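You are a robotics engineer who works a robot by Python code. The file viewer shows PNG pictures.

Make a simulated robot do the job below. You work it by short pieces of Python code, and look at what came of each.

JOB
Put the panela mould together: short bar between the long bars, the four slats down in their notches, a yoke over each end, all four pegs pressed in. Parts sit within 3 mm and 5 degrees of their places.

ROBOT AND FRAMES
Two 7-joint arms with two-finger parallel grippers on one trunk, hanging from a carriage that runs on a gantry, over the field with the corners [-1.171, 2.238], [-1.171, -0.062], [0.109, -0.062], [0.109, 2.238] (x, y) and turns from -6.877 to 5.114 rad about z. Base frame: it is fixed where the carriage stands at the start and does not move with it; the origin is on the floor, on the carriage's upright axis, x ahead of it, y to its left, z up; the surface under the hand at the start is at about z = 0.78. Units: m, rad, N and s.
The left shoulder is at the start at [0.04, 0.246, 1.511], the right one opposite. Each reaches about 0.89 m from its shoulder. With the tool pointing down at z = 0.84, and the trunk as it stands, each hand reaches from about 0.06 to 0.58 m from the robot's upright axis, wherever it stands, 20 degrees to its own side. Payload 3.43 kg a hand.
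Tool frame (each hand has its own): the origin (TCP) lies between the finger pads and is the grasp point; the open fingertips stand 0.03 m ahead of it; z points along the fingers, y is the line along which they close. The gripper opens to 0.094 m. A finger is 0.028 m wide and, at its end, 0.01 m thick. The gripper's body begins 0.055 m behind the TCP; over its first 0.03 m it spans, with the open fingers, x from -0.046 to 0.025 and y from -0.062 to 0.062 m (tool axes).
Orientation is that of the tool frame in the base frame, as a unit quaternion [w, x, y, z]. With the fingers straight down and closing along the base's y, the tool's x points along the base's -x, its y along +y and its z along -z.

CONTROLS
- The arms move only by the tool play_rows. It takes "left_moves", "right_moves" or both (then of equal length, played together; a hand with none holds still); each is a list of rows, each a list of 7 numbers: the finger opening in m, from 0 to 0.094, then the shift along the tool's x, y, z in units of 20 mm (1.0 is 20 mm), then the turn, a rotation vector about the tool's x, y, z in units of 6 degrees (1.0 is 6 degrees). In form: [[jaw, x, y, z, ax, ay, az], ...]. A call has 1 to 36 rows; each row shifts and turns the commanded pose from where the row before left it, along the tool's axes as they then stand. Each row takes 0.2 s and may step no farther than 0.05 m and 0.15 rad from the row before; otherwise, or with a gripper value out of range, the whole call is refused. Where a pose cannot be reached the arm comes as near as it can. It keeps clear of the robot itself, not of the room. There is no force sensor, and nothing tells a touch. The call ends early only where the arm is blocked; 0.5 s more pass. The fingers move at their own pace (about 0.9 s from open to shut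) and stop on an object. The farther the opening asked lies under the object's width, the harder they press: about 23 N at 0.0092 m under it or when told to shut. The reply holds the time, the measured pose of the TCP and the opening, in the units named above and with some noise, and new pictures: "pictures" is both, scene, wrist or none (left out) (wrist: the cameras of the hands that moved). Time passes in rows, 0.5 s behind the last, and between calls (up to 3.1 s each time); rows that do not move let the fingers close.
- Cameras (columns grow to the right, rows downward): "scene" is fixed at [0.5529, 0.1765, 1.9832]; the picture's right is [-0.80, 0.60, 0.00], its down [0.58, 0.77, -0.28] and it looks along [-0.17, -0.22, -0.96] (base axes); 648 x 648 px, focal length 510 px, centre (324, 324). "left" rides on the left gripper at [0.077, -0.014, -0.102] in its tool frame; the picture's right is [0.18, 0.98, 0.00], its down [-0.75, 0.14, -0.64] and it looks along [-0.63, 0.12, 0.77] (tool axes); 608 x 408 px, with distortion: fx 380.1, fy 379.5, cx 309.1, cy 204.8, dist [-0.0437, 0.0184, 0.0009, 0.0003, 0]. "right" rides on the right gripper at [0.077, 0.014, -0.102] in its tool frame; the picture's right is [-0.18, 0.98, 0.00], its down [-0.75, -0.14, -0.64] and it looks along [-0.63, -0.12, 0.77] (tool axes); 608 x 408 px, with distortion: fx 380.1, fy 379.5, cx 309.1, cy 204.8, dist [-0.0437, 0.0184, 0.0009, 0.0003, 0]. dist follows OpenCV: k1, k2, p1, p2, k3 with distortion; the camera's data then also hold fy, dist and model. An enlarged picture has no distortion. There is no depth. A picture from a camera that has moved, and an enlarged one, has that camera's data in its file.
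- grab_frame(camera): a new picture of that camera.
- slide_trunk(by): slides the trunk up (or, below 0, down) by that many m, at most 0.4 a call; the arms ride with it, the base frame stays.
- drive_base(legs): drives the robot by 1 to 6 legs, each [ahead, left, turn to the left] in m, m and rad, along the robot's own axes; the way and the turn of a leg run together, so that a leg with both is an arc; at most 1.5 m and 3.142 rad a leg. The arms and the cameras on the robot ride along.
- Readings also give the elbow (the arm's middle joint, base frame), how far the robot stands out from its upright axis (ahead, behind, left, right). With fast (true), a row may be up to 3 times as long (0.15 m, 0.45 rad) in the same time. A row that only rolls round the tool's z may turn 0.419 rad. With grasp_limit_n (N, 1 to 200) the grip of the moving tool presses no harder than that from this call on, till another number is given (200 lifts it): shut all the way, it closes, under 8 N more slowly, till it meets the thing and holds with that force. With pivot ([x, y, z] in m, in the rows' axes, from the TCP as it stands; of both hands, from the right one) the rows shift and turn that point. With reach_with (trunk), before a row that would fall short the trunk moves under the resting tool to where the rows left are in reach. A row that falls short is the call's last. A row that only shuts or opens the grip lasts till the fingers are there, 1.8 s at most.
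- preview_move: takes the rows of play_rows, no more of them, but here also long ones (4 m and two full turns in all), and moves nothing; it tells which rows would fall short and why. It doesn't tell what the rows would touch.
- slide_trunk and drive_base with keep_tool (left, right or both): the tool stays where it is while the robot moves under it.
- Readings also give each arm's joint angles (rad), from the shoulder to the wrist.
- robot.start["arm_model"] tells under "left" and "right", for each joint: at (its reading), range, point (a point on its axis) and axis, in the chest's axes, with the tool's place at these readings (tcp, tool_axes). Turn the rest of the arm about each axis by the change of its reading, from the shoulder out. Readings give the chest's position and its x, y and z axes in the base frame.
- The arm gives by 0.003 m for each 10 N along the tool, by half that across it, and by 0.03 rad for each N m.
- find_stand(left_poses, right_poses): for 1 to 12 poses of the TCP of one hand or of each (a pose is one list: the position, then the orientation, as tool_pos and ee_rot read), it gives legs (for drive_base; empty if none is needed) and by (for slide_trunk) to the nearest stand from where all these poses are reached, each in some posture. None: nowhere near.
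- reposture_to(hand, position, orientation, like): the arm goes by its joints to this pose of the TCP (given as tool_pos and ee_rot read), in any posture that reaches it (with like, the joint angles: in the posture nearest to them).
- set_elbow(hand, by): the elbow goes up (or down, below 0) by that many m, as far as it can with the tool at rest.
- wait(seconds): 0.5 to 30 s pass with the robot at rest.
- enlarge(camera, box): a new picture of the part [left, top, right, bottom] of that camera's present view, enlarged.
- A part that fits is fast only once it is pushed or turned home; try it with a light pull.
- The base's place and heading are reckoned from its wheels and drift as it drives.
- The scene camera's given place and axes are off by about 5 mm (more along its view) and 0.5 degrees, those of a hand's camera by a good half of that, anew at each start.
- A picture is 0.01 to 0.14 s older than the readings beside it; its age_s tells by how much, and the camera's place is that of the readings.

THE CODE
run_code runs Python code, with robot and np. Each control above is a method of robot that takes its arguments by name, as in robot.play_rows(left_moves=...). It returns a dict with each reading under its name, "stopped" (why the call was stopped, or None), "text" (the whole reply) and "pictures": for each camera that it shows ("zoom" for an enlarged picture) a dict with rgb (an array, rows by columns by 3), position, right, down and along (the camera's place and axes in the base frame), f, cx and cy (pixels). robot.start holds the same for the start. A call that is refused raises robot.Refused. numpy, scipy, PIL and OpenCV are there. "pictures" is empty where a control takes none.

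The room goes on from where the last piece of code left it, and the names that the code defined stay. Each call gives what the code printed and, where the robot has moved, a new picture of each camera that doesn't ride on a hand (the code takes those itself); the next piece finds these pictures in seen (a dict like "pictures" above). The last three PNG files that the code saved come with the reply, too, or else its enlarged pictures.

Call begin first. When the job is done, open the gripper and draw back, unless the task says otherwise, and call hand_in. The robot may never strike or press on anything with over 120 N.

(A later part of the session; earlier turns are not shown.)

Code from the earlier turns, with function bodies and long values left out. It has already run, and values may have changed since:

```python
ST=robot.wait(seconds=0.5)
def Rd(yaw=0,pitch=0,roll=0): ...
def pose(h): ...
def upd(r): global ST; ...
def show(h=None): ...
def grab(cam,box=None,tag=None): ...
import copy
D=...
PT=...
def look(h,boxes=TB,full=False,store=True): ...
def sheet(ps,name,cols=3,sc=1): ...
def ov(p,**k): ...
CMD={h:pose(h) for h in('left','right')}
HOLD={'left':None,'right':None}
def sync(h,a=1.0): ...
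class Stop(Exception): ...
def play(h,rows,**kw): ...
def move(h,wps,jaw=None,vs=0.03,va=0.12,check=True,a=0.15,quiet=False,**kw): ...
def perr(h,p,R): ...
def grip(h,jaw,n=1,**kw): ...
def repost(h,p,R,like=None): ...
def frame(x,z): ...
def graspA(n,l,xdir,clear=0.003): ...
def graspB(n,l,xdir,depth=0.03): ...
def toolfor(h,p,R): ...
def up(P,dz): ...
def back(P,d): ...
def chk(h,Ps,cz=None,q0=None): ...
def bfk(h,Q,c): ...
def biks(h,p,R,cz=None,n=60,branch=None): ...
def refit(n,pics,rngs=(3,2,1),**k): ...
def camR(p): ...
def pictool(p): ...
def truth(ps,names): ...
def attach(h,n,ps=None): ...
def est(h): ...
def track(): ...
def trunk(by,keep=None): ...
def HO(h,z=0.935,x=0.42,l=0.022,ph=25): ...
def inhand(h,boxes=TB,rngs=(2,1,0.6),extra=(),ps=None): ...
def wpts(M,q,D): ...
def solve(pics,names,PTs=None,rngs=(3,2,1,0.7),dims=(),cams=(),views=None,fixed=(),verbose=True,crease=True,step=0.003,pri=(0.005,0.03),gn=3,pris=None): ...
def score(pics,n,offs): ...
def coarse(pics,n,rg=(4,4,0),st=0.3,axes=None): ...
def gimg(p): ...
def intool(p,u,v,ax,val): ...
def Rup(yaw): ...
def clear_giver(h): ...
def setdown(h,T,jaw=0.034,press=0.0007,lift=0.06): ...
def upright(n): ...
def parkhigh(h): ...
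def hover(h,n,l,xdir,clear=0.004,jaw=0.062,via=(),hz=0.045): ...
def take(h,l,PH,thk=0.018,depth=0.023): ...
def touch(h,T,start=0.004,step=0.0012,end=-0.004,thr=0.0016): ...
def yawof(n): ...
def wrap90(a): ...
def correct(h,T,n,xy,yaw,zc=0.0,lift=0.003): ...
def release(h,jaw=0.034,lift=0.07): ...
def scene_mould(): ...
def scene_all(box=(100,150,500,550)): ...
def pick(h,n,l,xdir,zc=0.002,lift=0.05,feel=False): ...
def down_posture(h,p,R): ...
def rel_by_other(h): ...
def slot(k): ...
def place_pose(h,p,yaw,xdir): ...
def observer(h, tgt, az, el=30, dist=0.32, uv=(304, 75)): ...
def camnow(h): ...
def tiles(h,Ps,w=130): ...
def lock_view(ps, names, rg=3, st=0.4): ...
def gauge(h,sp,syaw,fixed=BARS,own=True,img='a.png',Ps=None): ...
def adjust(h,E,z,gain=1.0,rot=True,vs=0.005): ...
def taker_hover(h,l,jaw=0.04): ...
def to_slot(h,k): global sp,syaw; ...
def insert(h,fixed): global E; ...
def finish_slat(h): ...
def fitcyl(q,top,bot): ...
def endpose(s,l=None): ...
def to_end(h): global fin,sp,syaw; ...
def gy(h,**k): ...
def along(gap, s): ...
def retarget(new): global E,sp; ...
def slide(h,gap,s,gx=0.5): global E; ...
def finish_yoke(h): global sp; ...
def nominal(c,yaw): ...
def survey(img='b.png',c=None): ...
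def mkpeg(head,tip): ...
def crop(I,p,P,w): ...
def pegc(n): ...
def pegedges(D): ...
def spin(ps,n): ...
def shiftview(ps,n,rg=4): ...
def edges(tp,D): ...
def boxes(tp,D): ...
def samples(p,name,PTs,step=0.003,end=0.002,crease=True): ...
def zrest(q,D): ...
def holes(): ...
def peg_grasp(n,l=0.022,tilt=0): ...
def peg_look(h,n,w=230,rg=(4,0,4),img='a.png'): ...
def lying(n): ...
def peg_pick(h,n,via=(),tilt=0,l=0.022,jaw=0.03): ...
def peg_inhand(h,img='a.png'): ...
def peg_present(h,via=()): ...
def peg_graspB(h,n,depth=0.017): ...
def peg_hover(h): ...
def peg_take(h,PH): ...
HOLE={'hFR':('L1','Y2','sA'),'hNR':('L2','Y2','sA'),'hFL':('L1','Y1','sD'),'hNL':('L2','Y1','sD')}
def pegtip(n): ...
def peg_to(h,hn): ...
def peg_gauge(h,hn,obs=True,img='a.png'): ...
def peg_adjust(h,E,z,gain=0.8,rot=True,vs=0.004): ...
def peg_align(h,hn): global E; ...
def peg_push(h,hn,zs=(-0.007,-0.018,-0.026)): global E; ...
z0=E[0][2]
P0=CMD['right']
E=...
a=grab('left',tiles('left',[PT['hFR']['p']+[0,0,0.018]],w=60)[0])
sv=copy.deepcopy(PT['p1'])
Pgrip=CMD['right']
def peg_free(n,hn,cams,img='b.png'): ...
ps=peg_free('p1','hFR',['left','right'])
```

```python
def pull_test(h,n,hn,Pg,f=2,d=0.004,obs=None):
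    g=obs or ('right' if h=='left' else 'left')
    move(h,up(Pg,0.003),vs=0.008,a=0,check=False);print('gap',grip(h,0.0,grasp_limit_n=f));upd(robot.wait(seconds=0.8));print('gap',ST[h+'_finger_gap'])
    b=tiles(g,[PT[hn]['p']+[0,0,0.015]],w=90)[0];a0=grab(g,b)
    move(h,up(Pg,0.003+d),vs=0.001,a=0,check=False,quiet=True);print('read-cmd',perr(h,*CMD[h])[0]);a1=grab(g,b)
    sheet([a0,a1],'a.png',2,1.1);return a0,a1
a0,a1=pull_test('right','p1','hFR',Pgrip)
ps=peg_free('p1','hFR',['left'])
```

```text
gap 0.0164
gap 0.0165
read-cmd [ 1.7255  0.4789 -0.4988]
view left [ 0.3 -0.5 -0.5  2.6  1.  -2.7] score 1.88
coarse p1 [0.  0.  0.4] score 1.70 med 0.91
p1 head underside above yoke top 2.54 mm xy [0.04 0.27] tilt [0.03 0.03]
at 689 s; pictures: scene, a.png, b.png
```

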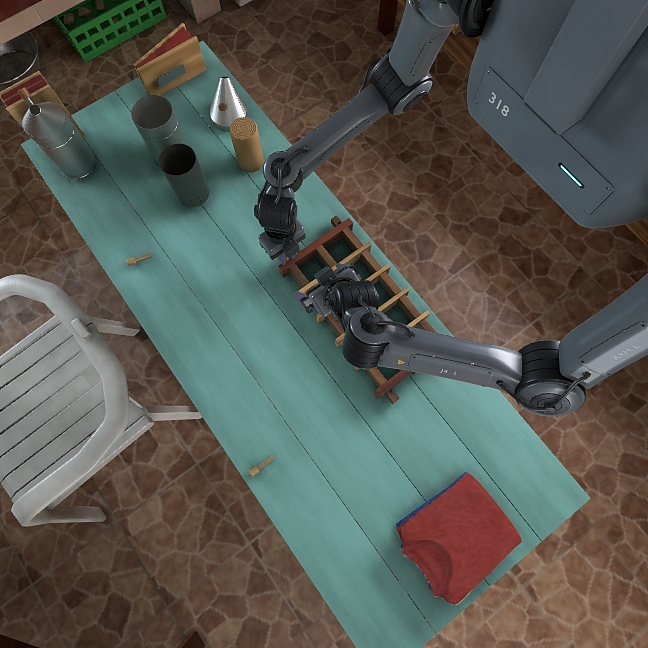

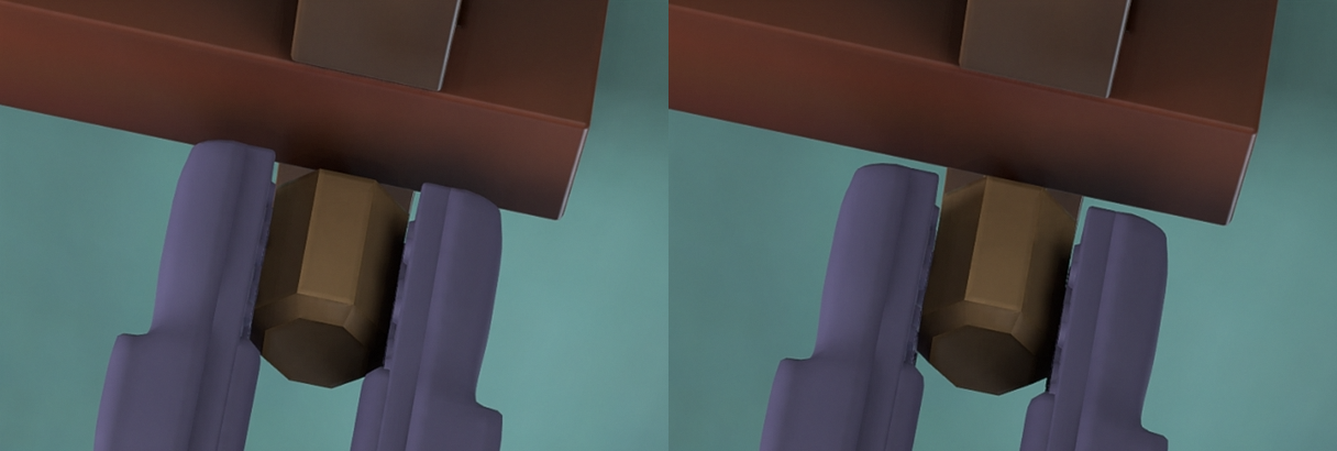

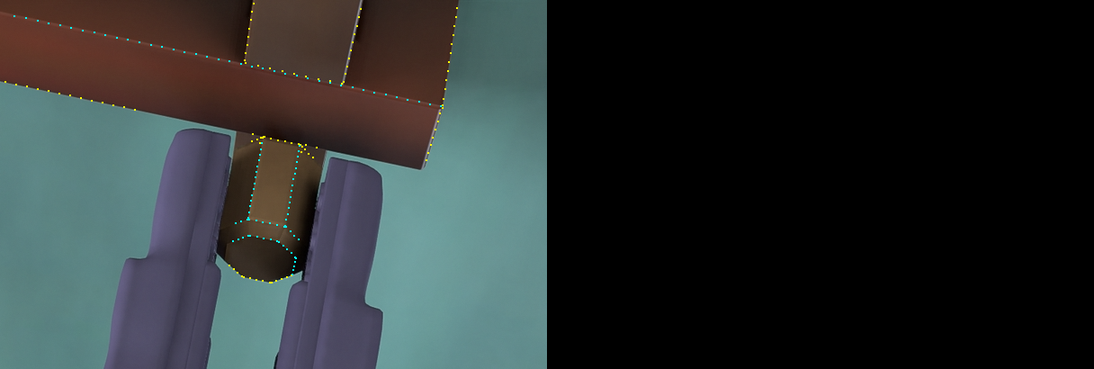

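```python
move('right',up(Pgrip,0.005),vs=0.001,a=0,check=False,quiet=True)
grip('right',0.032,grasp_limit_n=200);move('right',up(Pgrip,0.035),vs=0.008,a=0,check=False)
print('closed gap',grip('right',0.0))
ps=peg_free('p1','hFR',['left'])
def peg_press(h,n,hn,Pg,force=30):
    g='right' if h=='left' else 'left';top=(Pg[0]+[0,0,0.0175],Pg[1])
    dz=touch(h,top,start=0.006,step=0.0015,end=-0.008,thr=0.002);e=pose(h)[0][2]-CMD[h][0][2];zc=dz+e
    b=tiles(g,[PT[hn]['p']+[0,0,0.02]],w=90)[0];a0=grab(g,b)
    for f in(force*0.55,force):
        move(h,up(top,zc-f*0.0003),vs=0.002,a=0,check=False,quiet=True);print('F',f,'read-cmd',perr(h,*CMD[h])[0],'z',pose(h)[0][2])
    a1=grab(g,b);move(h,up(top,0.02),vs=0.005,a=0,check=False);sheet([a0,a1],'a.png',2,1.0)
peg_press('right','p1','hFR',Pgrip)
ps=peg_free('p1','hFR',['left','right'])
```

```text
closed gap 0.0
view left [ 0.1 -0.1 -0.3  2.6  0.5 -0.6] score 2.04
coarse p1 [-0.  -0.  -0.4] score 2.21 med 1.80
p1 head underside above yoke top 2.23 mm xy [-0.    0.39] tilt [0.02 0.02]
touch [(6.0, 1.0), (4.5, 0.7), (3.0, -0.5), (1.5, 1.0), (0.0, 2.5)]
F 16.5 read-cmd [ 1.2255 -0.7211  4.75  ] z 0.8772
F 30 read-cmd [ 2.2255 -1.1211  8.9   ] z 0.8773
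view left [ 0.3  0.1 -0.9  1.9 -0.6  0.8] score 2.07
view right [ 0.5  0.5 -0.3 -2.4 -0.   0.2] score 1.94
coarse p1 [0. 0. 0.] score 2.11 med 1.57
p1 head underside above yoke top 2.08 mm xy [0.15 0.09] tilt [0.01 0.02]
at 698 s; pictures: scene, a.png, b.png
```

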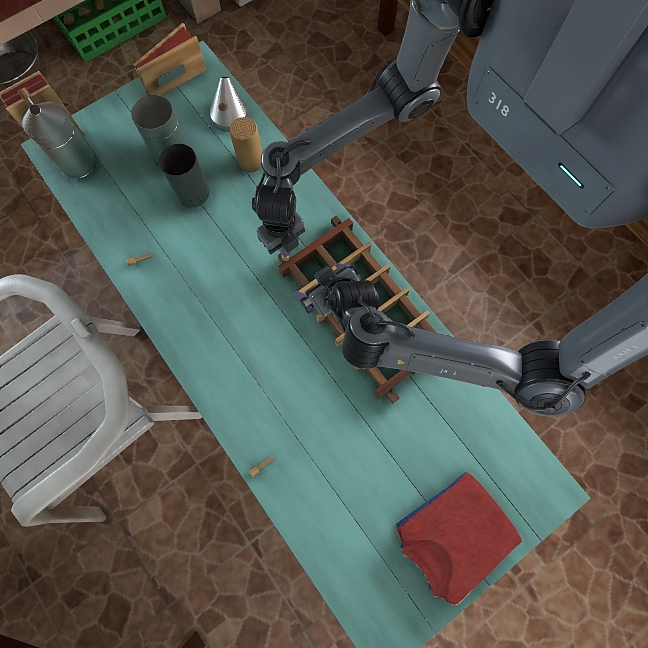

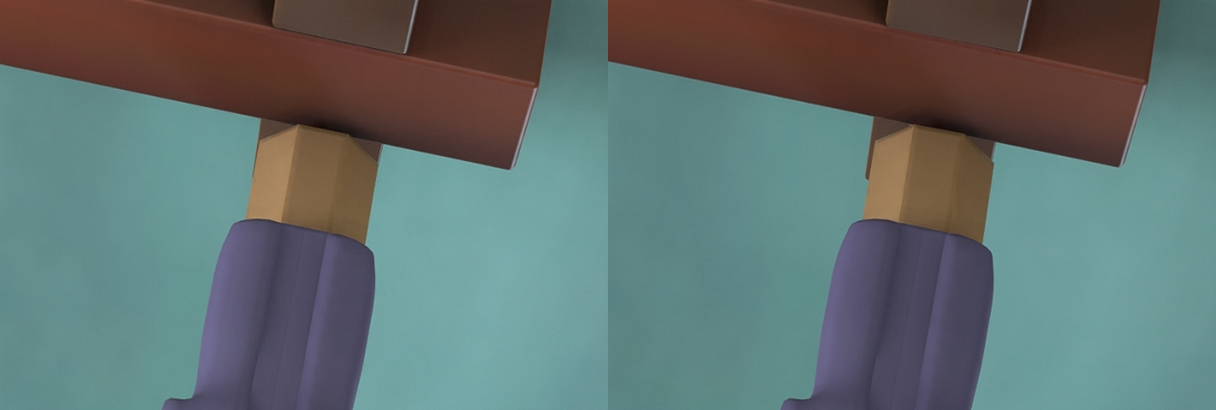

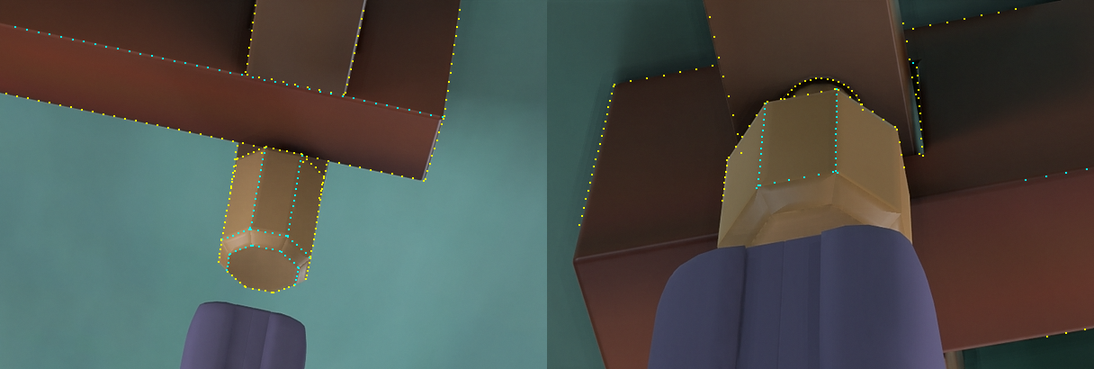

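```python
def clear_after_peg(h):
    g='right' if h=='left' else 'left';s=1 if g=='left' else -1
    move(g,[([0.32,s*max(0.15,s*CMD[g][0][1]+0.03),1.0],CMD[g][1]),([0.38,s*0.34,0.98],Rd(-110*s))]);show(g)
    move(h,[up(CMD[h],0.05),([0.40,-s*0.35,0.97],Rd(75*s))]);show(h)
clear_after_peg('right')
for n in('p2','p3','p4'):lying(n)
for h,n in(('left','p2'),('right','p3')):
    G=peg_grasp(n);print(G)
    for cz in(1.28,1.24,1.20):
        for P in(up(G,0.05),G):print(n,cz,biks(h,P[0],P[1],cz,60)[:1])
```

```text
!! move err left [-1.  -1.5 -2.6] 0.00295836714238122
left [0.379  0.3385 0.9774] x [ 0.341  0.94  -0.003] z [-0.    -0.003 -1.   ] gap 0.0941 q [0.464, 0.935, -0.902, 1.653, -1.276, -0.583, 0.065] elb [0.1574, 0.5028, 1.3178] chest z 1.5072
right [ 0.4013 -0.349   0.9719] x [-0.254 -0.967 -0.003] z [ 0.     0.003 -1.   ] gap 0.0 q [0.068, -0.061, 0.55, 1.59, -1.063, -1.667, -0.799] elb [0.0922, -0.2408, 1.1698] chest z 1.5072
(array([0.6489, 0.0625, 0.81  ]), array([[ 1.   , -0.007,  0.   ],
       [-0.007, -1.   ,  0.   ],
       [ 0.   ,  0.   , -1.   ]]))
p2 1.28 [(0.25, array([ 1.01, -0.15, -0.23,  0.44, -0.77, -1.41, -2.13]), array([0.34, 0.19, 1.13]))]
p2 1.28 [(0.21, array([ 0.99, -0.19, -0.25,  0.32, -0.39, -1.29, -2.48]), array([0.33, 0.18, 1.12]))]
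p2 1.24 [(0.26, array([ 1.12, -0.14, -0.25,  0.36, -1.05, -1.39, -1.87]), array([0.35, 0.19, 1.12]))]
p2 1.24 [(0.25, array([ 0.98, -0.15, -0.23,  0.45, -0.69, -1.4 , -2.21]), array([0.33, 0.19, 1.08]))]
p2 1.2 [(0.25, array([ 1.16, -0.15, -0.14,  0.39, -1.2 , -1.5 , -1.76]), array([0.36, 0.19, 1.09]))]
p2 1.2 [(0.26, array([ 1.06, -0.14, -0.2 ,  0.44, -0.96, -1.44, -1.97]), array([0.35, 0.19, 1.06]))]
(array([ 0.6088, -0.5403,  0.81  ]), array([[ 0.9677, -0.2521,  0.    ],
       [-0.2521, -0.9677,  0.    ],
       [ 0.    ,  0.    , -1.    ]]))
p3 1.28 [(0.52, array([ 0.9 ,  0.32,  0.29,  0.56,  0.52, -1.49,  2.45]), array([ 0.31, -0.36,  1.11]))]
p3 1.28 [(0.26, array([ 0.97,  0.37,  0.32,  0.29,  0.24, -1.29,  2.69]), array([ 0.31, -0.38,  1.13]))]
p3 1.24 [(0.47, array([ 0.99,  0.32,  0.23,  0.53,  0.85, -1.54,  2.15]), array([ 0.32, -0.36,  1.09]))]
p3 1.24 [(0.49, array([ 0.9 ,  0.33,  0.3 ,  0.54,  0.45, -1.47,  2.51]), array([ 0.31, -0.36,  1.07]))]
p3 1.2 [(0.38, array([ 1.03,  0.51,  0.3 ,  0.47, -1.08, -1.59, -2.39]), array([ 0.3 , -0.42,  1.08]))]
p3 1.2 [(0.49, array([ 0.98,  0.32,  0.25,  0.53,  0.8 , -1.52,  2.2 ]), array([ 0.32, -0.36,  1.05]))]
at 703 s; pictures: scene
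```

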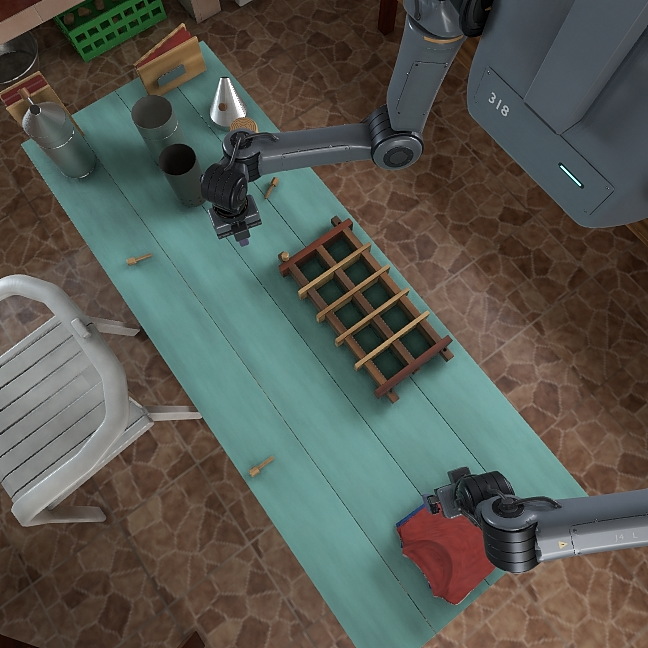

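```python
def parkhigh(h):
    s=1 if h=='left' else -1
    move(h,[([0.42,s*0.36,1.02],frame([0,s,0],[0.5,0,-0.87])),([0.49,s*0.36,1.19],frame([0,s,0],[0.85,0,-0.53]))])
parkhigh('right');show('right')
P=([0.61,0.11,1.135],Rd(-172));o=[x for x in biks('left',*P,None,80) if x[1][6]<0 and abs(x[1][2])<0.7];print(o[0])
move('left',([0.52,0.24,1.10],Rd(-140)))
repost('left',*P,o[0][1]);show('left')
trunk(-0.245)
peg_pick('left','p2')
```

```text
right [ 0.4907 -0.3586  1.1904] x [ 0.006 -1.     0.   ] z [ 0.847  0.005 -0.532] gap 0.0 q [-0.208, 0.22, 0.382, 2.168, -0.696, -0.85, -0.946] elb [0.0001, -0.3305, 1.1807] chest z 1.5068
(0.16, array([ 0.64, -0.16, -0.12,  1.19, -0.21, -1.85, -2.61]), array([0.26, 0.19, 1.26]))
left [0.6104 0.1118 1.1359] x [0.99  0.14  0.004] z [ 0.004  0.    -1.   ] gap 0.0941 q [0.637, -0.162, -0.105, 1.192, -0.25, -1.848, -2.581] elb [0.26, 0.1866, 1.2591] chest z 1.507
left read-cmd [-0.7 -2.  -3.2]
right read-cmd [ 0.151  1.702 -1.328]
trunk [-0.0007, 0.0002, 1.2648] 
left [0.6487 0.0624 0.8589] x [ 1.    -0.006 -0.006] z [-0.006 -0.004 -1.   ] gap 0.0297 q [0.84, -0.199, -0.154, 0.752, -0.293, -1.614, -2.606] elb [0.3049, 0.1756, 1.0646] chest z 1.2648
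coarse p2 [0.3 1.2 0. ] score 2.53 med 0.87
p2 [0.671  0.0635 0.7863] yaw 94.05 tilt X 28.81 Y 60.01 n 184 mad 0.04 sd [ 0.16  0.07  0.48 17.65  6.22  3.38]
  shift mm [ 0.   -0.06 -0.02]
coarse p2 [-0.8 -0.7  0. ] score 2.47 med 1.03
p2 [0.6703 0.0629 0.7867] yaw 92.86 tilt X 21.56 Y 67.07 n 213 mad 0.03 sd [ 0.17  0.07  0.42 15.96  5.48  3.12]
  shift mm [0.07 0.16 0.38]
touch [(3.0, -0.8), (2.0, 0.6), (1.0, -0.3), (0.0, 0.7), (-1.0, 1.7), (-2.0, 2.7)]
zc 0.0012999999999999245 gap 0.0071
hold left p2 [22.01  0.02 24.43] [[-0.0542, -0.1242, 0.9908], [-0.9278, 0.373, -0.0039], [-0.3691, -0.9195, -0.1355]]
coarse p2 [-0.5 -0.2 -0.7] score 1.87 med 0.76
p2 [0.6718 0.0654 0.8261] yaw 92.34 tilt X 23.94 Y 65.16 n 131 mad 0.01 sd [ 0.19  0.11  0.44 14.79 13.52  8.17]
  shift mm [-0.28  0.03 -0.16]
hold left p2 [21.23  0.23 22.84] [[-0.0458, -0.1052, 0.9934], [-0.9125, 0.409, 0.0013], [-0.4064, -0.9065, -0.1147]]
gap 0.0071
at 724 s; pictures: scene, a.png
```

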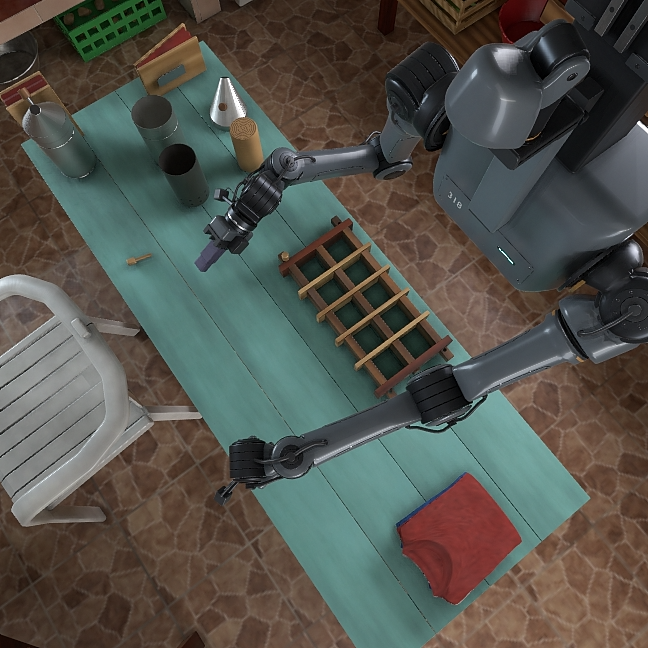

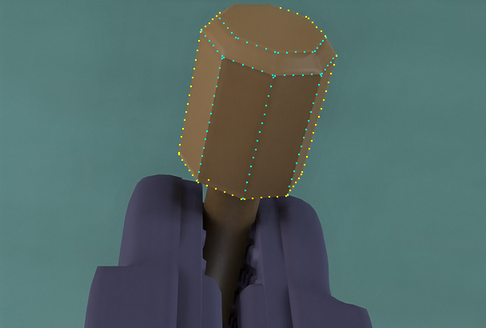

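```python
trunk(0.245)
peg_present('left',via=[([0.55,0.12,1.0],Rd(-140)),([0.46,0.10,0.93],Rd(-80))])
PH=peg_hover('right')
```

```text
left read-cmd [-0.715   0.9162  4.279 ]
right read-cmd [ 0.1906 -1.6788  2.2032]
trunk [-0.0, -0.0007, 1.5054] 
left [0.4181 0.0096 0.9148] x [ 0.11  -0.047  0.993] z [ 0.901 -0.418 -0.119] gap 0.0071 q [0.424, 0.141, -2.065, 0.805, 1.223, -0.264, -2.005] elb [0.1661, 0.2653, 1.1942] chest z 1.5073
right [0.4415 0.0005 1.0048] x [-0.716 -0.698 -0.001] z [ 0.003 -0.001 -1.   ] gap 0.032 q [0.199, -0.136, -0.471, 1.442, -0.267, -1.688, -0.019] elb [0.1349, -0.1838, 1.1849] chest z 1.5073
coarse p2 [-1.4  0.7  0. ] score 2.08 med 0.62
p2 [0.4394 0.0008 0.9333] yaw 89.39 tilt X 0.05 Y 0.14 n 143 mad 0.05 sd [0.23 0.16 0.61 6.68 7.68 8.37]
  shift mm [ 0.41  0.41 -0.93]
at 745 s; pictures: scene, b.png
```

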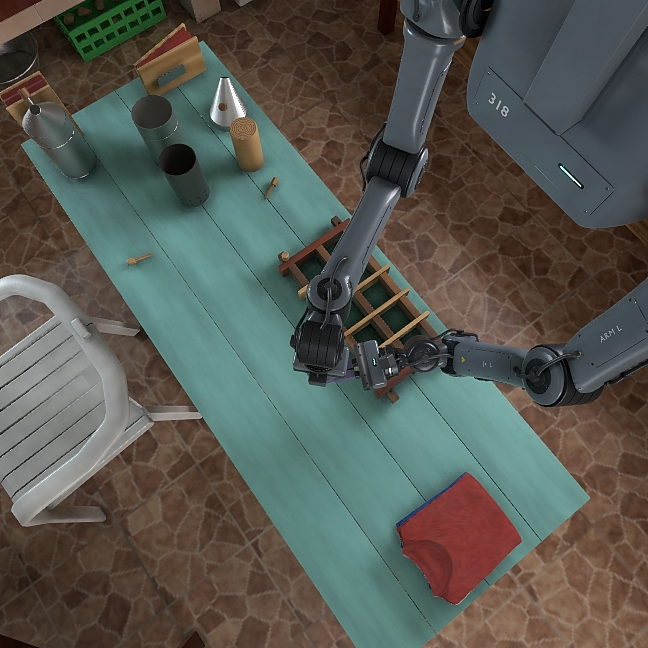

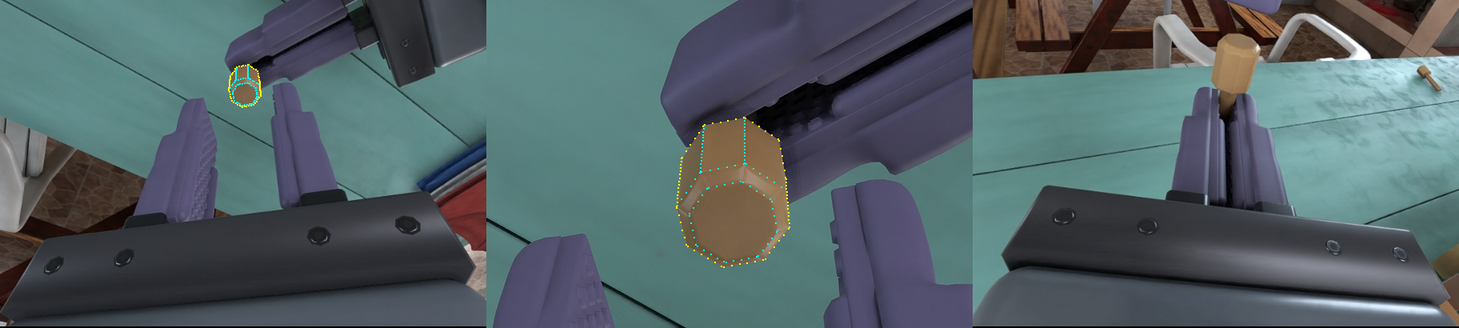

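```python
peg_take('right',PH)
def peg_to(h,hn):
    g='right' if h=='left' else 'left';s=1 if g=='left' else -1;c=PT[hn]['p'];n,pr,Rr=HOLD[h]
    O=observer(g,c+[0,0,0.025],90*s,el=36,dist=0.36)
    p,R=CMD[g];move(g,[(p-R[:,2]*0.015+[0,0,0.02],R),([0.38,s*0.27,1.0],R)],jaw=0.094)
    R=Rd(90*s);tip=pr-Rr[:,2]*D['pS'];T=(c-R@tip,R)
    move(h,[(np.r_[c[:2],0.97],R),up(T,0.04),up(T,0.017)],vs=0.025);show(h)
    repost(g,[0.32,s*0.26,1.02],O[1],[0.024,0.972,-0.513,1.871,-1.159,-0.145,0.288]);show(g)
    move(g,O);show(g);return T
T=peg_to('right','hNR');E=peg_gauge('right','hNR')
assert np.abs(E[0][:2]).max()<0.004 and abs(E[0][2]-0.017)<0.004
peg_align('right','hNR')
```

```text
(array([2.422 , 0.3511, 1.5504]), array([-0.9159, -2.4535, -1.5534]))
gap 0.0156
hold right p2 [ 0.84  0.62 33.61] [[-0.706, 0.7082, -0.0011], [0.7082, 0.706, -0.0024], [-0.0009, -0.0025, -1.0]]
gap 0.0156
coarse p2 [ 0.5 -0.2 -0. ] score 3.49 med 1.11
p2 [ 0.4403 -0.0007  0.9327] yaw 89.36 tilt X -0.09 Y 0.24 n 119 mad 0.04 sd [ 0.57  0.32  1.21  6.43  8.19 29.09]
hold right p2 [ 0.43 -0.42 34.04] [[-0.707, 0.7072, -0.0017], [0.7072, 0.707, -0.0026], [-0.0007, -0.003, -1.0]]
right [ 0.1604 -0.3036  0.9067] x [-0.    -1.     0.003] z [ 0.003 -0.003 -1.   ] gap 0.0156 q [-0.719, 0.257, 0.14, 1.965, -0.747, -1.148, -0.805] elb [-0.1512, -0.3356, 1.244] chest z 1.5081
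left [0.3201 0.2603 1.0205] x [ 0.001  0.836 -0.549] z [-0.061 -0.548 -0.834] gap 0.0939 q [0.084, 0.986, -0.504, 1.819, -1.208, -0.087, 0.278] elb [0.0836, 0.5205, 1.3117] chest z 1.5074
left [ 0.1701 -0.1337  1.0019] x [ 0.002  0.836 -0.549] z [-0.061 -0.548 -0.834] gap 0.0939 q [0.051, 0.218, -1.065, 1.826, -0.85, -0.953, 0.391] elb [0.0723, 0.2925, 1.1727] chest z 1.5075
view right [-0.1  0.3  0.7 -1.3  1.8 -0.9] score 1.59
view left [-1.  -1.7 -1.4 -0.1  0.6 -1.2] score 2.77
tip offset mm [ 0.39  1.99 16.53] (by hold [ 0.27  1.67 17.23] ) tilt [-0.01  0.34]
read-cmd (array([1.4739, 0.8735, 0.5865]), array([-5.9577, -1.3252, -2.8317]))
view right [-0.4  0.1  0.  -1.4  0.  -0.5] score 2.08
view left [-1.1 -1.6 -1.1 -0.4  0.7 -1.3] score 2.82
tip offset mm [ 0.35 -0.54 13.76] (by hold [ 0.24 -0.92 14.51] ) tilt [0.04 0.37]
read-cmd (array([1.2511, 1.3016, 0.4455]), array([-5.9577, -1.3252, -2.8317]))
view right [-0.  -0.3 -0.5 -0.7  0.7  0.2] score 1.64
view left [-1.  -1.7 -1.1 -0.5  0.7 -1.2] score 2.77
tip offset mm [ 0.29 -0.11  1.65] (by hold [ 0.2  -0.42  2.28] ) tilt [0.01 0.42]
at 767 s; pictures: scene, a.png
```

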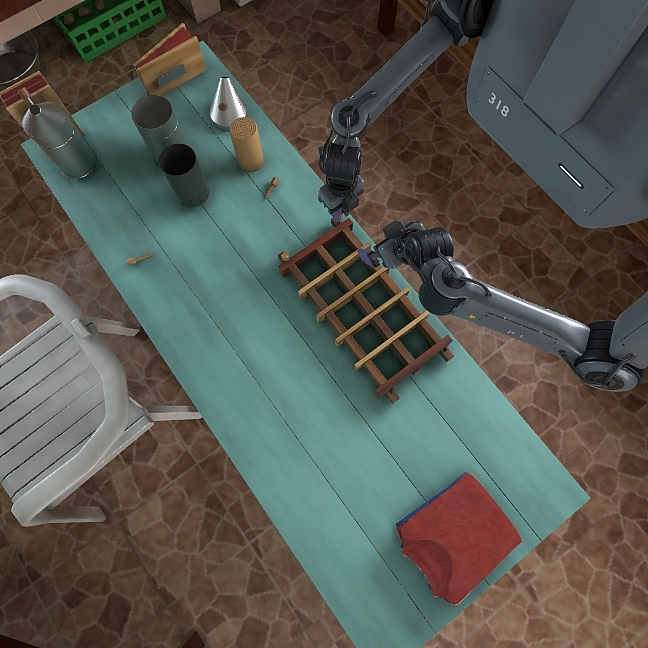

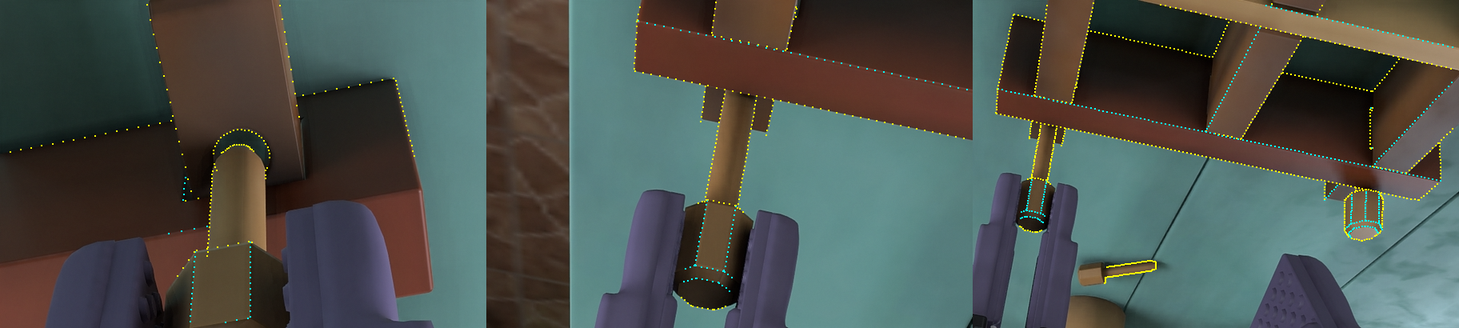

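```python
def peg_home(h,hn):
    global E
    g='right' if h=='left' else 'left';n=HOLD[h][0]
    assert peg_push(h,hn)
    z0=E[0][2];P0=CMD[h]
    for zc in(-0.029,-0.032,-0.0355):
        move(h,up(P0,zc-z0),vs=0.001,a=0,check=False,quiet=True);print('cmd tip',zc,'read-cmd',perr(h,*CMD[h])[0])
    E=peg_gauge(h,hn,img='c.png');sv=copy.deepcopy(PT[n])
    move(h,up(P0,-0.0303-z0),vs=0.002,a=0,check=False,quiet=True);Pg=CMD[h]
    grip(h,0.028);HOLD[h]=None;PT[n]=sv
    pull_test(h,n,hn,Pg,f=1.5,d=0.004)
    move(h,up(Pg,0.006),vs=0.001,a=0,check=False,quiet=True)
    grip(h,0.032,grasp_limit_n=200);move(h,up(Pg,0.035),vs=0.008,a=0,check=False)
    peg_free(n,hn,[g,h]);return Pg
Pgrip=peg_home('right','hNR')
```

```text
read-cmd (array([0.396 , 2.4447, 0.7961]), array([-5.9578, -1.3316, -0.0028]))
view right [-0.3 -0.8  0.1 -1.   0.8  0.3] score 2.12
view left [-1.  -1.6 -1.1 -0.3  0.6 -1.3] score 2.81
tip offset mm [ 0.25  0.49 -6.74] (by hold [ 0.05 -0.07 -5.98] ) tilt [-0.01  0.25]
read-cmd (array([1.422 , 0.9888, 0.5517]), array([-7.3722, -2.746 , -0.0061]))
view right [-0.3 -0.   0.8 -0.4 -0.1  0. ] score 1.46
view left [-1.  -1.6 -1.1 -0.3  0.6 -1.3] score 2.80
tip offset mm [  0.33  -0.09 -17.67] (by hold [  0.14  -0.68 -16.8 ] ) tilt [-0.07  0.3 ]
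read-cmd (array([ 1.9874,  0.5429, -0.4199]), array([-7.3722, -2.746 , -0.0061]))
view right [ 0.5 -0.7  0.4  0.4 -0.3 -0.5] score 1.39
view left [-1.1 -1.6 -1.2 -0.3  0.8 -1.3] score 2.73
tip offset mm [  0.33  -0.4  -26.19] (by hold [  0.17  -0.99 -25.26] ) tilt [-0.06  0.31]
cmd tip -0.029 read-cmd [1.1874 2.0429 0.6944]
cmd tip -0.032 read-cmd [1.2874 0.7429 1.5944]
cmd tip -0.0355 read-cmd [1.6874 0.4429 4.9944]
view right [ 1.1  0.7  0.3 -0.  -0.1 -1.4] score 1.50
view left [-0.1 -0.9 -1.2 -0.4  2.3 -0.2] score 2.65
tip offset mm [  0.16   0.09 -30.34] (by hold [ -0.05  -0.7  -29.38] ) tilt [0.07 0.04]
gap 0.0163
gap 0.0164
read-cmd [ 2.1874  0.7429 -0.0056]
view left [ 0.3 -1.1 -1.  -0.9  1.4 -0.4] score 2.73
view right [ 0.4  0.1  1.8 -1.3 -0.7 -0.8] score 1.44
coarse p2 [0.  0.  0.4] score 2.19 med 1.56
p2 head underside above yoke top 2.12 mm xy [0.11 0.12] tilt [-0.    0.09]
at 784 s; pictures: scene, c.png, a.png, b.png
```

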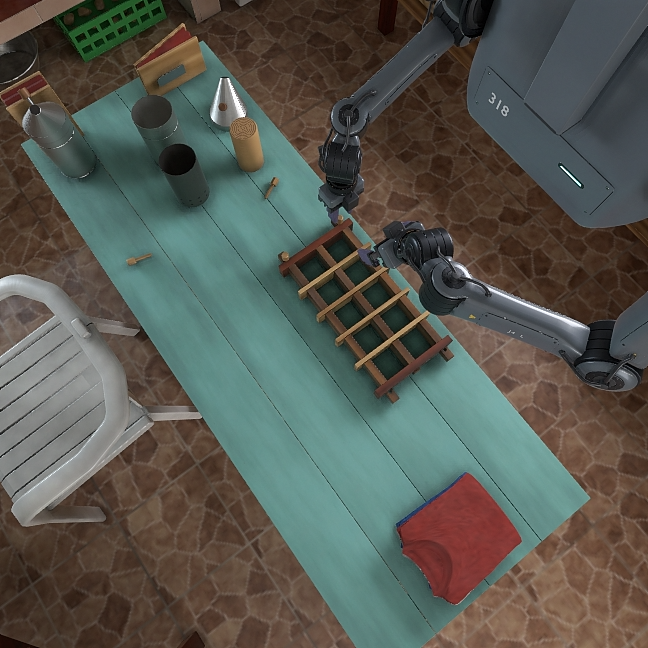

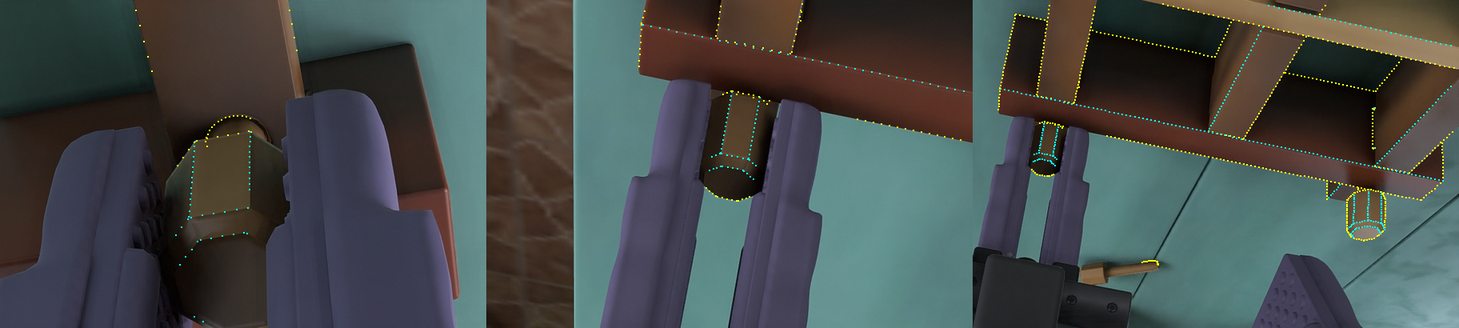

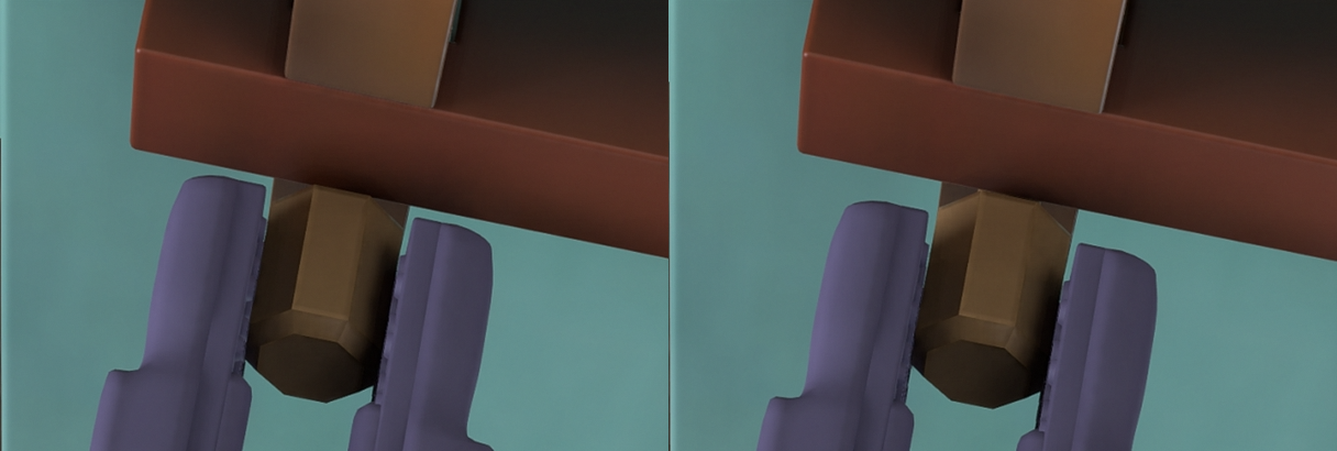

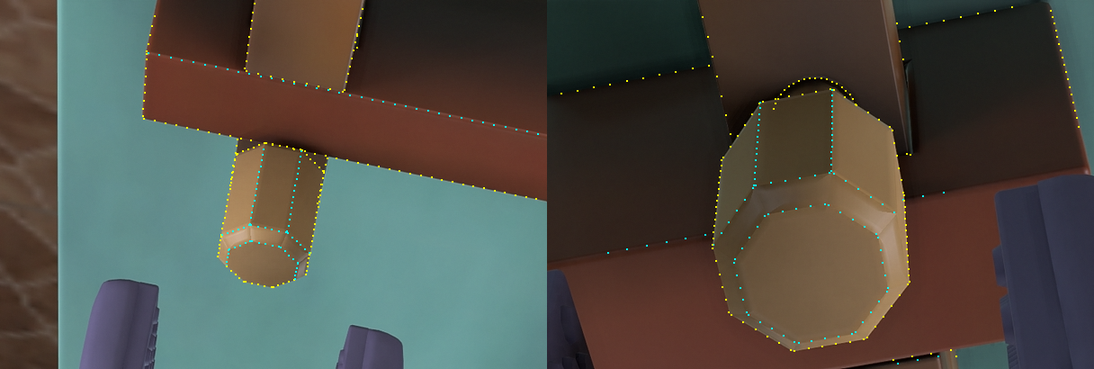

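```python
move('left',[([0.30,0.15,1.0],CMD['left'][1]),([0.38,0.34,0.98],Rd(-100))])
move('right',[up(CMD['right'],0.05),([0.24,-0.36,0.95],Rd(60)),([0.26,-0.40,0.94],Rd(27))]);show('right')
G=peg_grasp('p4',0.024,3);print(G,G[1].T@(np.array([0.229,-0.6114,0.9])-G[0]))
move('right',[([0.26,-0.47,0.92],G[1]),up(G,0.075)],jaw=0.03,vs=0.015);show('right')
a=grab('right');z=grab('scene',[200,100,320,220]);sheet([a,z],'a.png',2,1.1)
print(intool(a,58,300,2,-0.055),intool(a,533,240,2,-0.055))
```

```text
right [ 0.2605 -0.3988  0.9402] x [-0.892 -0.453 -0.001] z [ 0.002 -0.001 -1.   ] gap 0.0325 q [-0.229, -0.178, 0.777, 1.831, -0.913, -1.525, -0.349] elb [-0.0137, -0.2071, 1.1726] chest z 1.5061
(array([ 0.2476, -0.502 ,  0.8107]), array([[-0.8925, -0.4485, -0.0468],
       [-0.4479,  0.8938, -0.0235],
       [ 0.0523,  0.    , -0.9986]])) [ 0.0703 -0.0894 -0.0857]
right [ 0.2479 -0.5017  0.8854] x [-0.894 -0.445  0.046] z [-0.04  -0.024 -0.999] gap 0.0306 q [-0.204, 0.094, 0.778, 1.484, -0.822, -1.346, -0.414] elb [-0.0027, -0.3016, 1.1739] chest z 1.5061
[ 23.5 -46.2 -55. ] [ 23.3  45.8 -55. ]
at 793 s; pictures: scene, a.png
```

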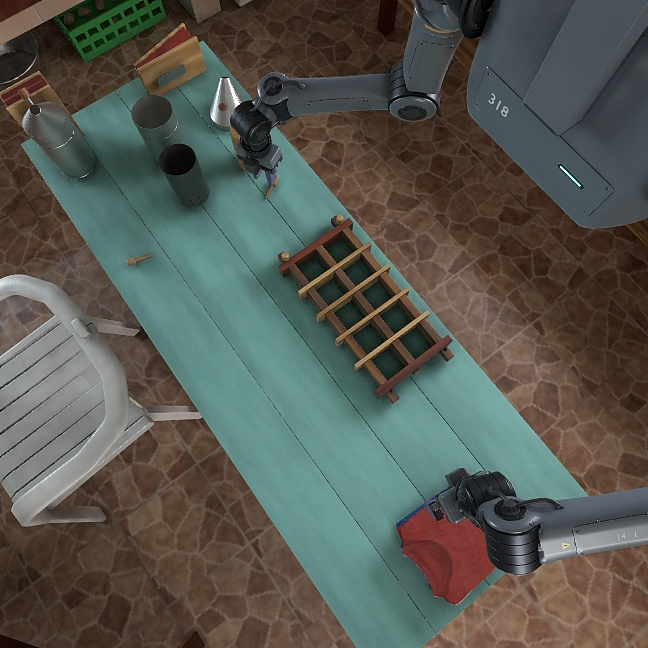

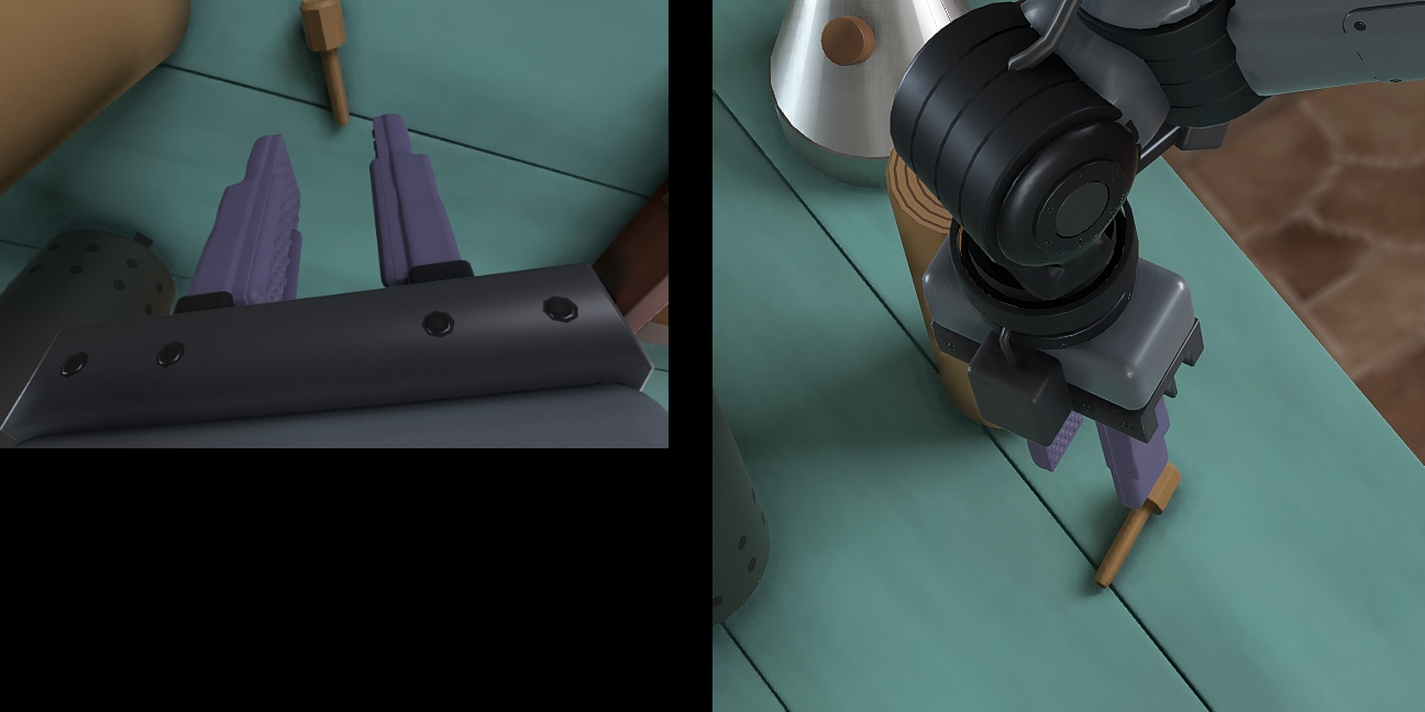

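```python
peg_pick('right','p4',tilt=0,l=0.022)
down_posture('left',[0.40,0.33,0.975],Rd(-65))
peg_present('right',via=[up(CMD['right'],0.08),([0.36,-0.32,0.95],Rd(27))])
PH=peg_hover('left')
```

```text
right [ 0.2457 -0.504   0.8603] x [-0.896 -0.444  0.002] z [ 0.002 -0.008 -1.   ] gap 0.0306 q [-0.229, 0.133, 0.737, 1.396, -0.768, -1.211, -0.436] elb [-0.0163, -0.3142, 1.1771] chest z 1.5061
coarse p4 [1.5 1.6 0. ] score 2.22 med 0.97
p4 [ 0.2263 -0.5119  0.7863] yaw -61.13 tilt X 22.38 Y 66.29 n 236 mad 0.02 sd [ 0.15  0.05  0.43 11.4   7.2   2.83]
  shift mm [-0.1  -0.03  0.02]
coarse p4 [-0.  -1.1  0. ] score 2.43 med 1.00
p4 [ 0.2263 -0.513   0.7864] yaw -61.06 tilt X 22.33 Y 66.30 n 234 mad 0.02 sd [ 0.16  0.05  0.4  11.47  7.22  2.92]
  shift mm [ 0.03 -0.01  0.1 ]
touch [(3.0, 0.2), (2.0, -0.2), (1.0, 0.3), (0.0, 0.4), (-1.0, 1.4), (-2.0, 2.4)]
zc 0.0009999999999999575 gap 0.0069
hold right p4 [22.22  0.18 24.82] [[-0.0495, -0.1212, 0.9914], [-0.9268, 0.3756, -0.0004], [-0.3724, -0.9188, -0.1309]]
coarse p4 [-0.5 -0.8 -2.2] score 1.65 med 0.88
p4 [ 0.2255 -0.5137  0.8266] yaw -62.34 tilt X 13.62 Y 74.36 n 131 mad 0.03 sd [ 0.26  0.1   0.49 12.4  15.12  7.19]
  shift mm [-0.19 -0.14  0.92]
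hold right p4 [23.2  -0.55 23.65] [[-0.0273, -0.1264, 0.9916], [-0.9729, 0.2312, 0.0027], [-0.2296, -0.9647, -0.1293]]
gap 0.0068
like (0.35, array([-0.07, -0.01,  0.22,  1.72,  0.04, -1.65, -1.39]), array([0.05, 0.25, 1.17]))
left [0.4005 0.3301 0.9765] x [-0.421  0.907  0.003] z [-0.001  0.003 -1.   ] gap 0.0939 q [-0.066, -0.021, 0.25, 1.721, -0.091, -1.653, -1.295] elb [0.0478, 0.2506, 1.1687] chest z 1.5083
right [ 0.4172 -0.0114  0.9138] x [0.113 0.052 0.992] z [ 0.901  0.416 -0.124] gap 0.0068 q [-0.234, -0.18, -0.103, 1.114, -0.375, 0.443, 2.719] elb [-0.0077, -0.1802, 1.1746] chest z 1.507
left [ 0.4391 -0.0004  1.0029] x [-0.621  0.784 -0.002] z [ 0.005  0.002 -1.   ] gap 0.0317 q [0.206, -0.106, -0.606, 1.452, 0.23, -1.681, -0.515] elb [0.1334, 0.1925, 1.1848] chest z 1.5071
coarse p4 [-1.1 -0.5  0. ] score 2.15 med 0.65
p4 [ 0.4393 -0.0007  0.9342] yaw 128.33 tilt X -0.11 Y -0.21 n 143 mad 0.04 sd [0.22 0.19 0.61 6.67 7.14 8.52]
  shift mm [ 0.34 -0.24 -1.07]
at 820 s; pictures: scene, a.png, b.png
```

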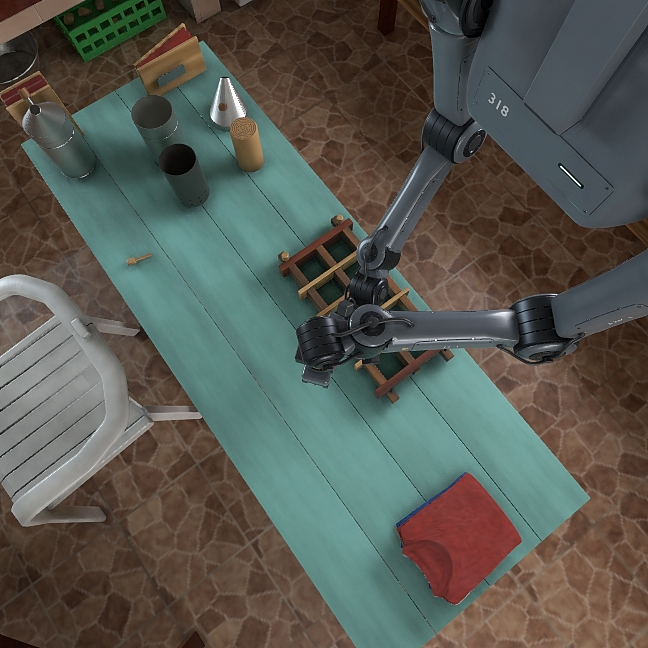

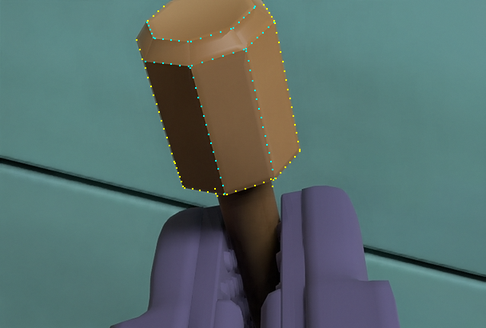

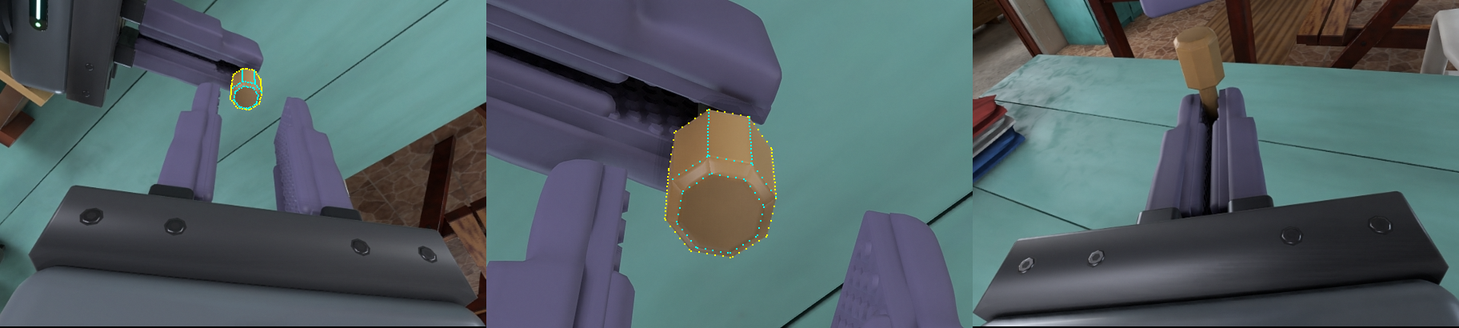

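```python
peg_take('left',PH)
T=peg_to('left','hNL');E=peg_gauge('left','hNL')
assert np.abs(E[0][:2]).max()<0.004 and abs(E[0][2]-0.017)<0.005
peg_align('left','hNL')
```

```text
(array([ 0.0253, -0.1156, -1.152 ]), array([ 1.0323, -1.28  ,  4.0407]))
gap 0.0157
hold left p4 [-0.03  0.07 32.54] [[1.0, 0.0014, 0.0018], [0.0014, -1.0, 0.0008], [0.0018, -0.0008, -1.0]]
gap 0.0157
coarse p4 [ 0.2 -0.2  0. ] score 3.87 med 1.26
p4 [ 0.4391 -0.002   0.9338] yaw 128.29 tilt X -0.05 Y -0.10 n 107 mad 0.02 sd [ 0.6   0.41  1.26  7.61 11.43 29.7 ]
hold left p4 [-0.35  0.02 32.15] [[1.0, 0.0016, -0.0023], [0.0017, -1.0, 0.0041], [-0.0023, -0.0041, -1.0]]
left [0.1625 0.1064 0.9027] x [-0.006  1.    -0.006] z [ 0.    -0.006 -1.   ] gap 0.0157 q [-0.419, 0.41, -0.75, 1.916, 0.026, -1.337, -0.756] elb [-0.067, 0.3608, 1.2068] chest z 1.5072
right [ 0.3197 -0.2603  1.0206] x [ 0.002 -0.834 -0.552] z [-0.088  0.55  -0.831] gap 0.0935 q [0.11, 0.974, -0.515, 1.798, -1.244, -0.08, 0.274] elb [0.0913, -0.5165, 1.3079] chest z 1.5071
right [ 0.1692 -0.0646  1.0036] x [ 0.001 -0.835 -0.551] z [-0.089  0.548 -0.832] gap 0.0935 q [-0.126, 0.712, -0.764, 2.128, -1.005, -0.634, 0.408] elb [0.0293, -0.4507, 1.2347] chest z 1.5072
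view left [ 1.7 -0.7  0.2  2.3 -1.4 -0.9] score 2.25
view right [-0.5 -1.4  0.2 -2.8 -1.6 -0.7] score 2.81
tip offset mm [ 1.06  0.38 16.19] (by hold [ 0.94  0.02 15.61] ) tilt [0.45 0.08]
read-cmd (array([ 0.8083, -0.7717, -0.3114]), array([-3.5173, -2.1879,  5.2511]))
view left [ 1.  -0.3  0.3  1.3 -1.9 -1.6] score 2.10
view right [-0.6 -1.7 -0.3 -3.1 -1.8 -0.8] score 2.80
tip offset mm [ 0.85 -0.29 13.57] (by hold [ 0.74 -0.62 13.04] ) tilt [-0.23  0.01]
read-cmd (array([-0.4674, -0.6178, -0.137 ]), array([-3.5108, -2.1815,  3.8337]))
view left [ 1.  -0.5  0.7  1.9 -2.8  0.9] score 2.00
view right [-0.5 -1.4  0.  -2.4 -1.9 -0.5] score 2.86
tip offset mm [0.19 0.78 2.39] (by hold [0.08 0.45 1.88] ) tilt [-0.26 -0.08]
read-cmd (array([-0.7522,  0.0526,  0.3518]), array([-3.5173, -2.1879,  5.2511]))
view left [ 0.4  0.2  1.5  1.5 -1.5 -1.1] score 2.01
view right [-0.5 -1.6 -0.2 -2.9 -1.8 -0.9] score 2.83
tip offset mm [ 0.1  -0.16  2.55] (by hold [-0.02 -0.43  2.09] ) tilt [-0.26 -0.04]
at 838 s; pictures: scene, a.png
```

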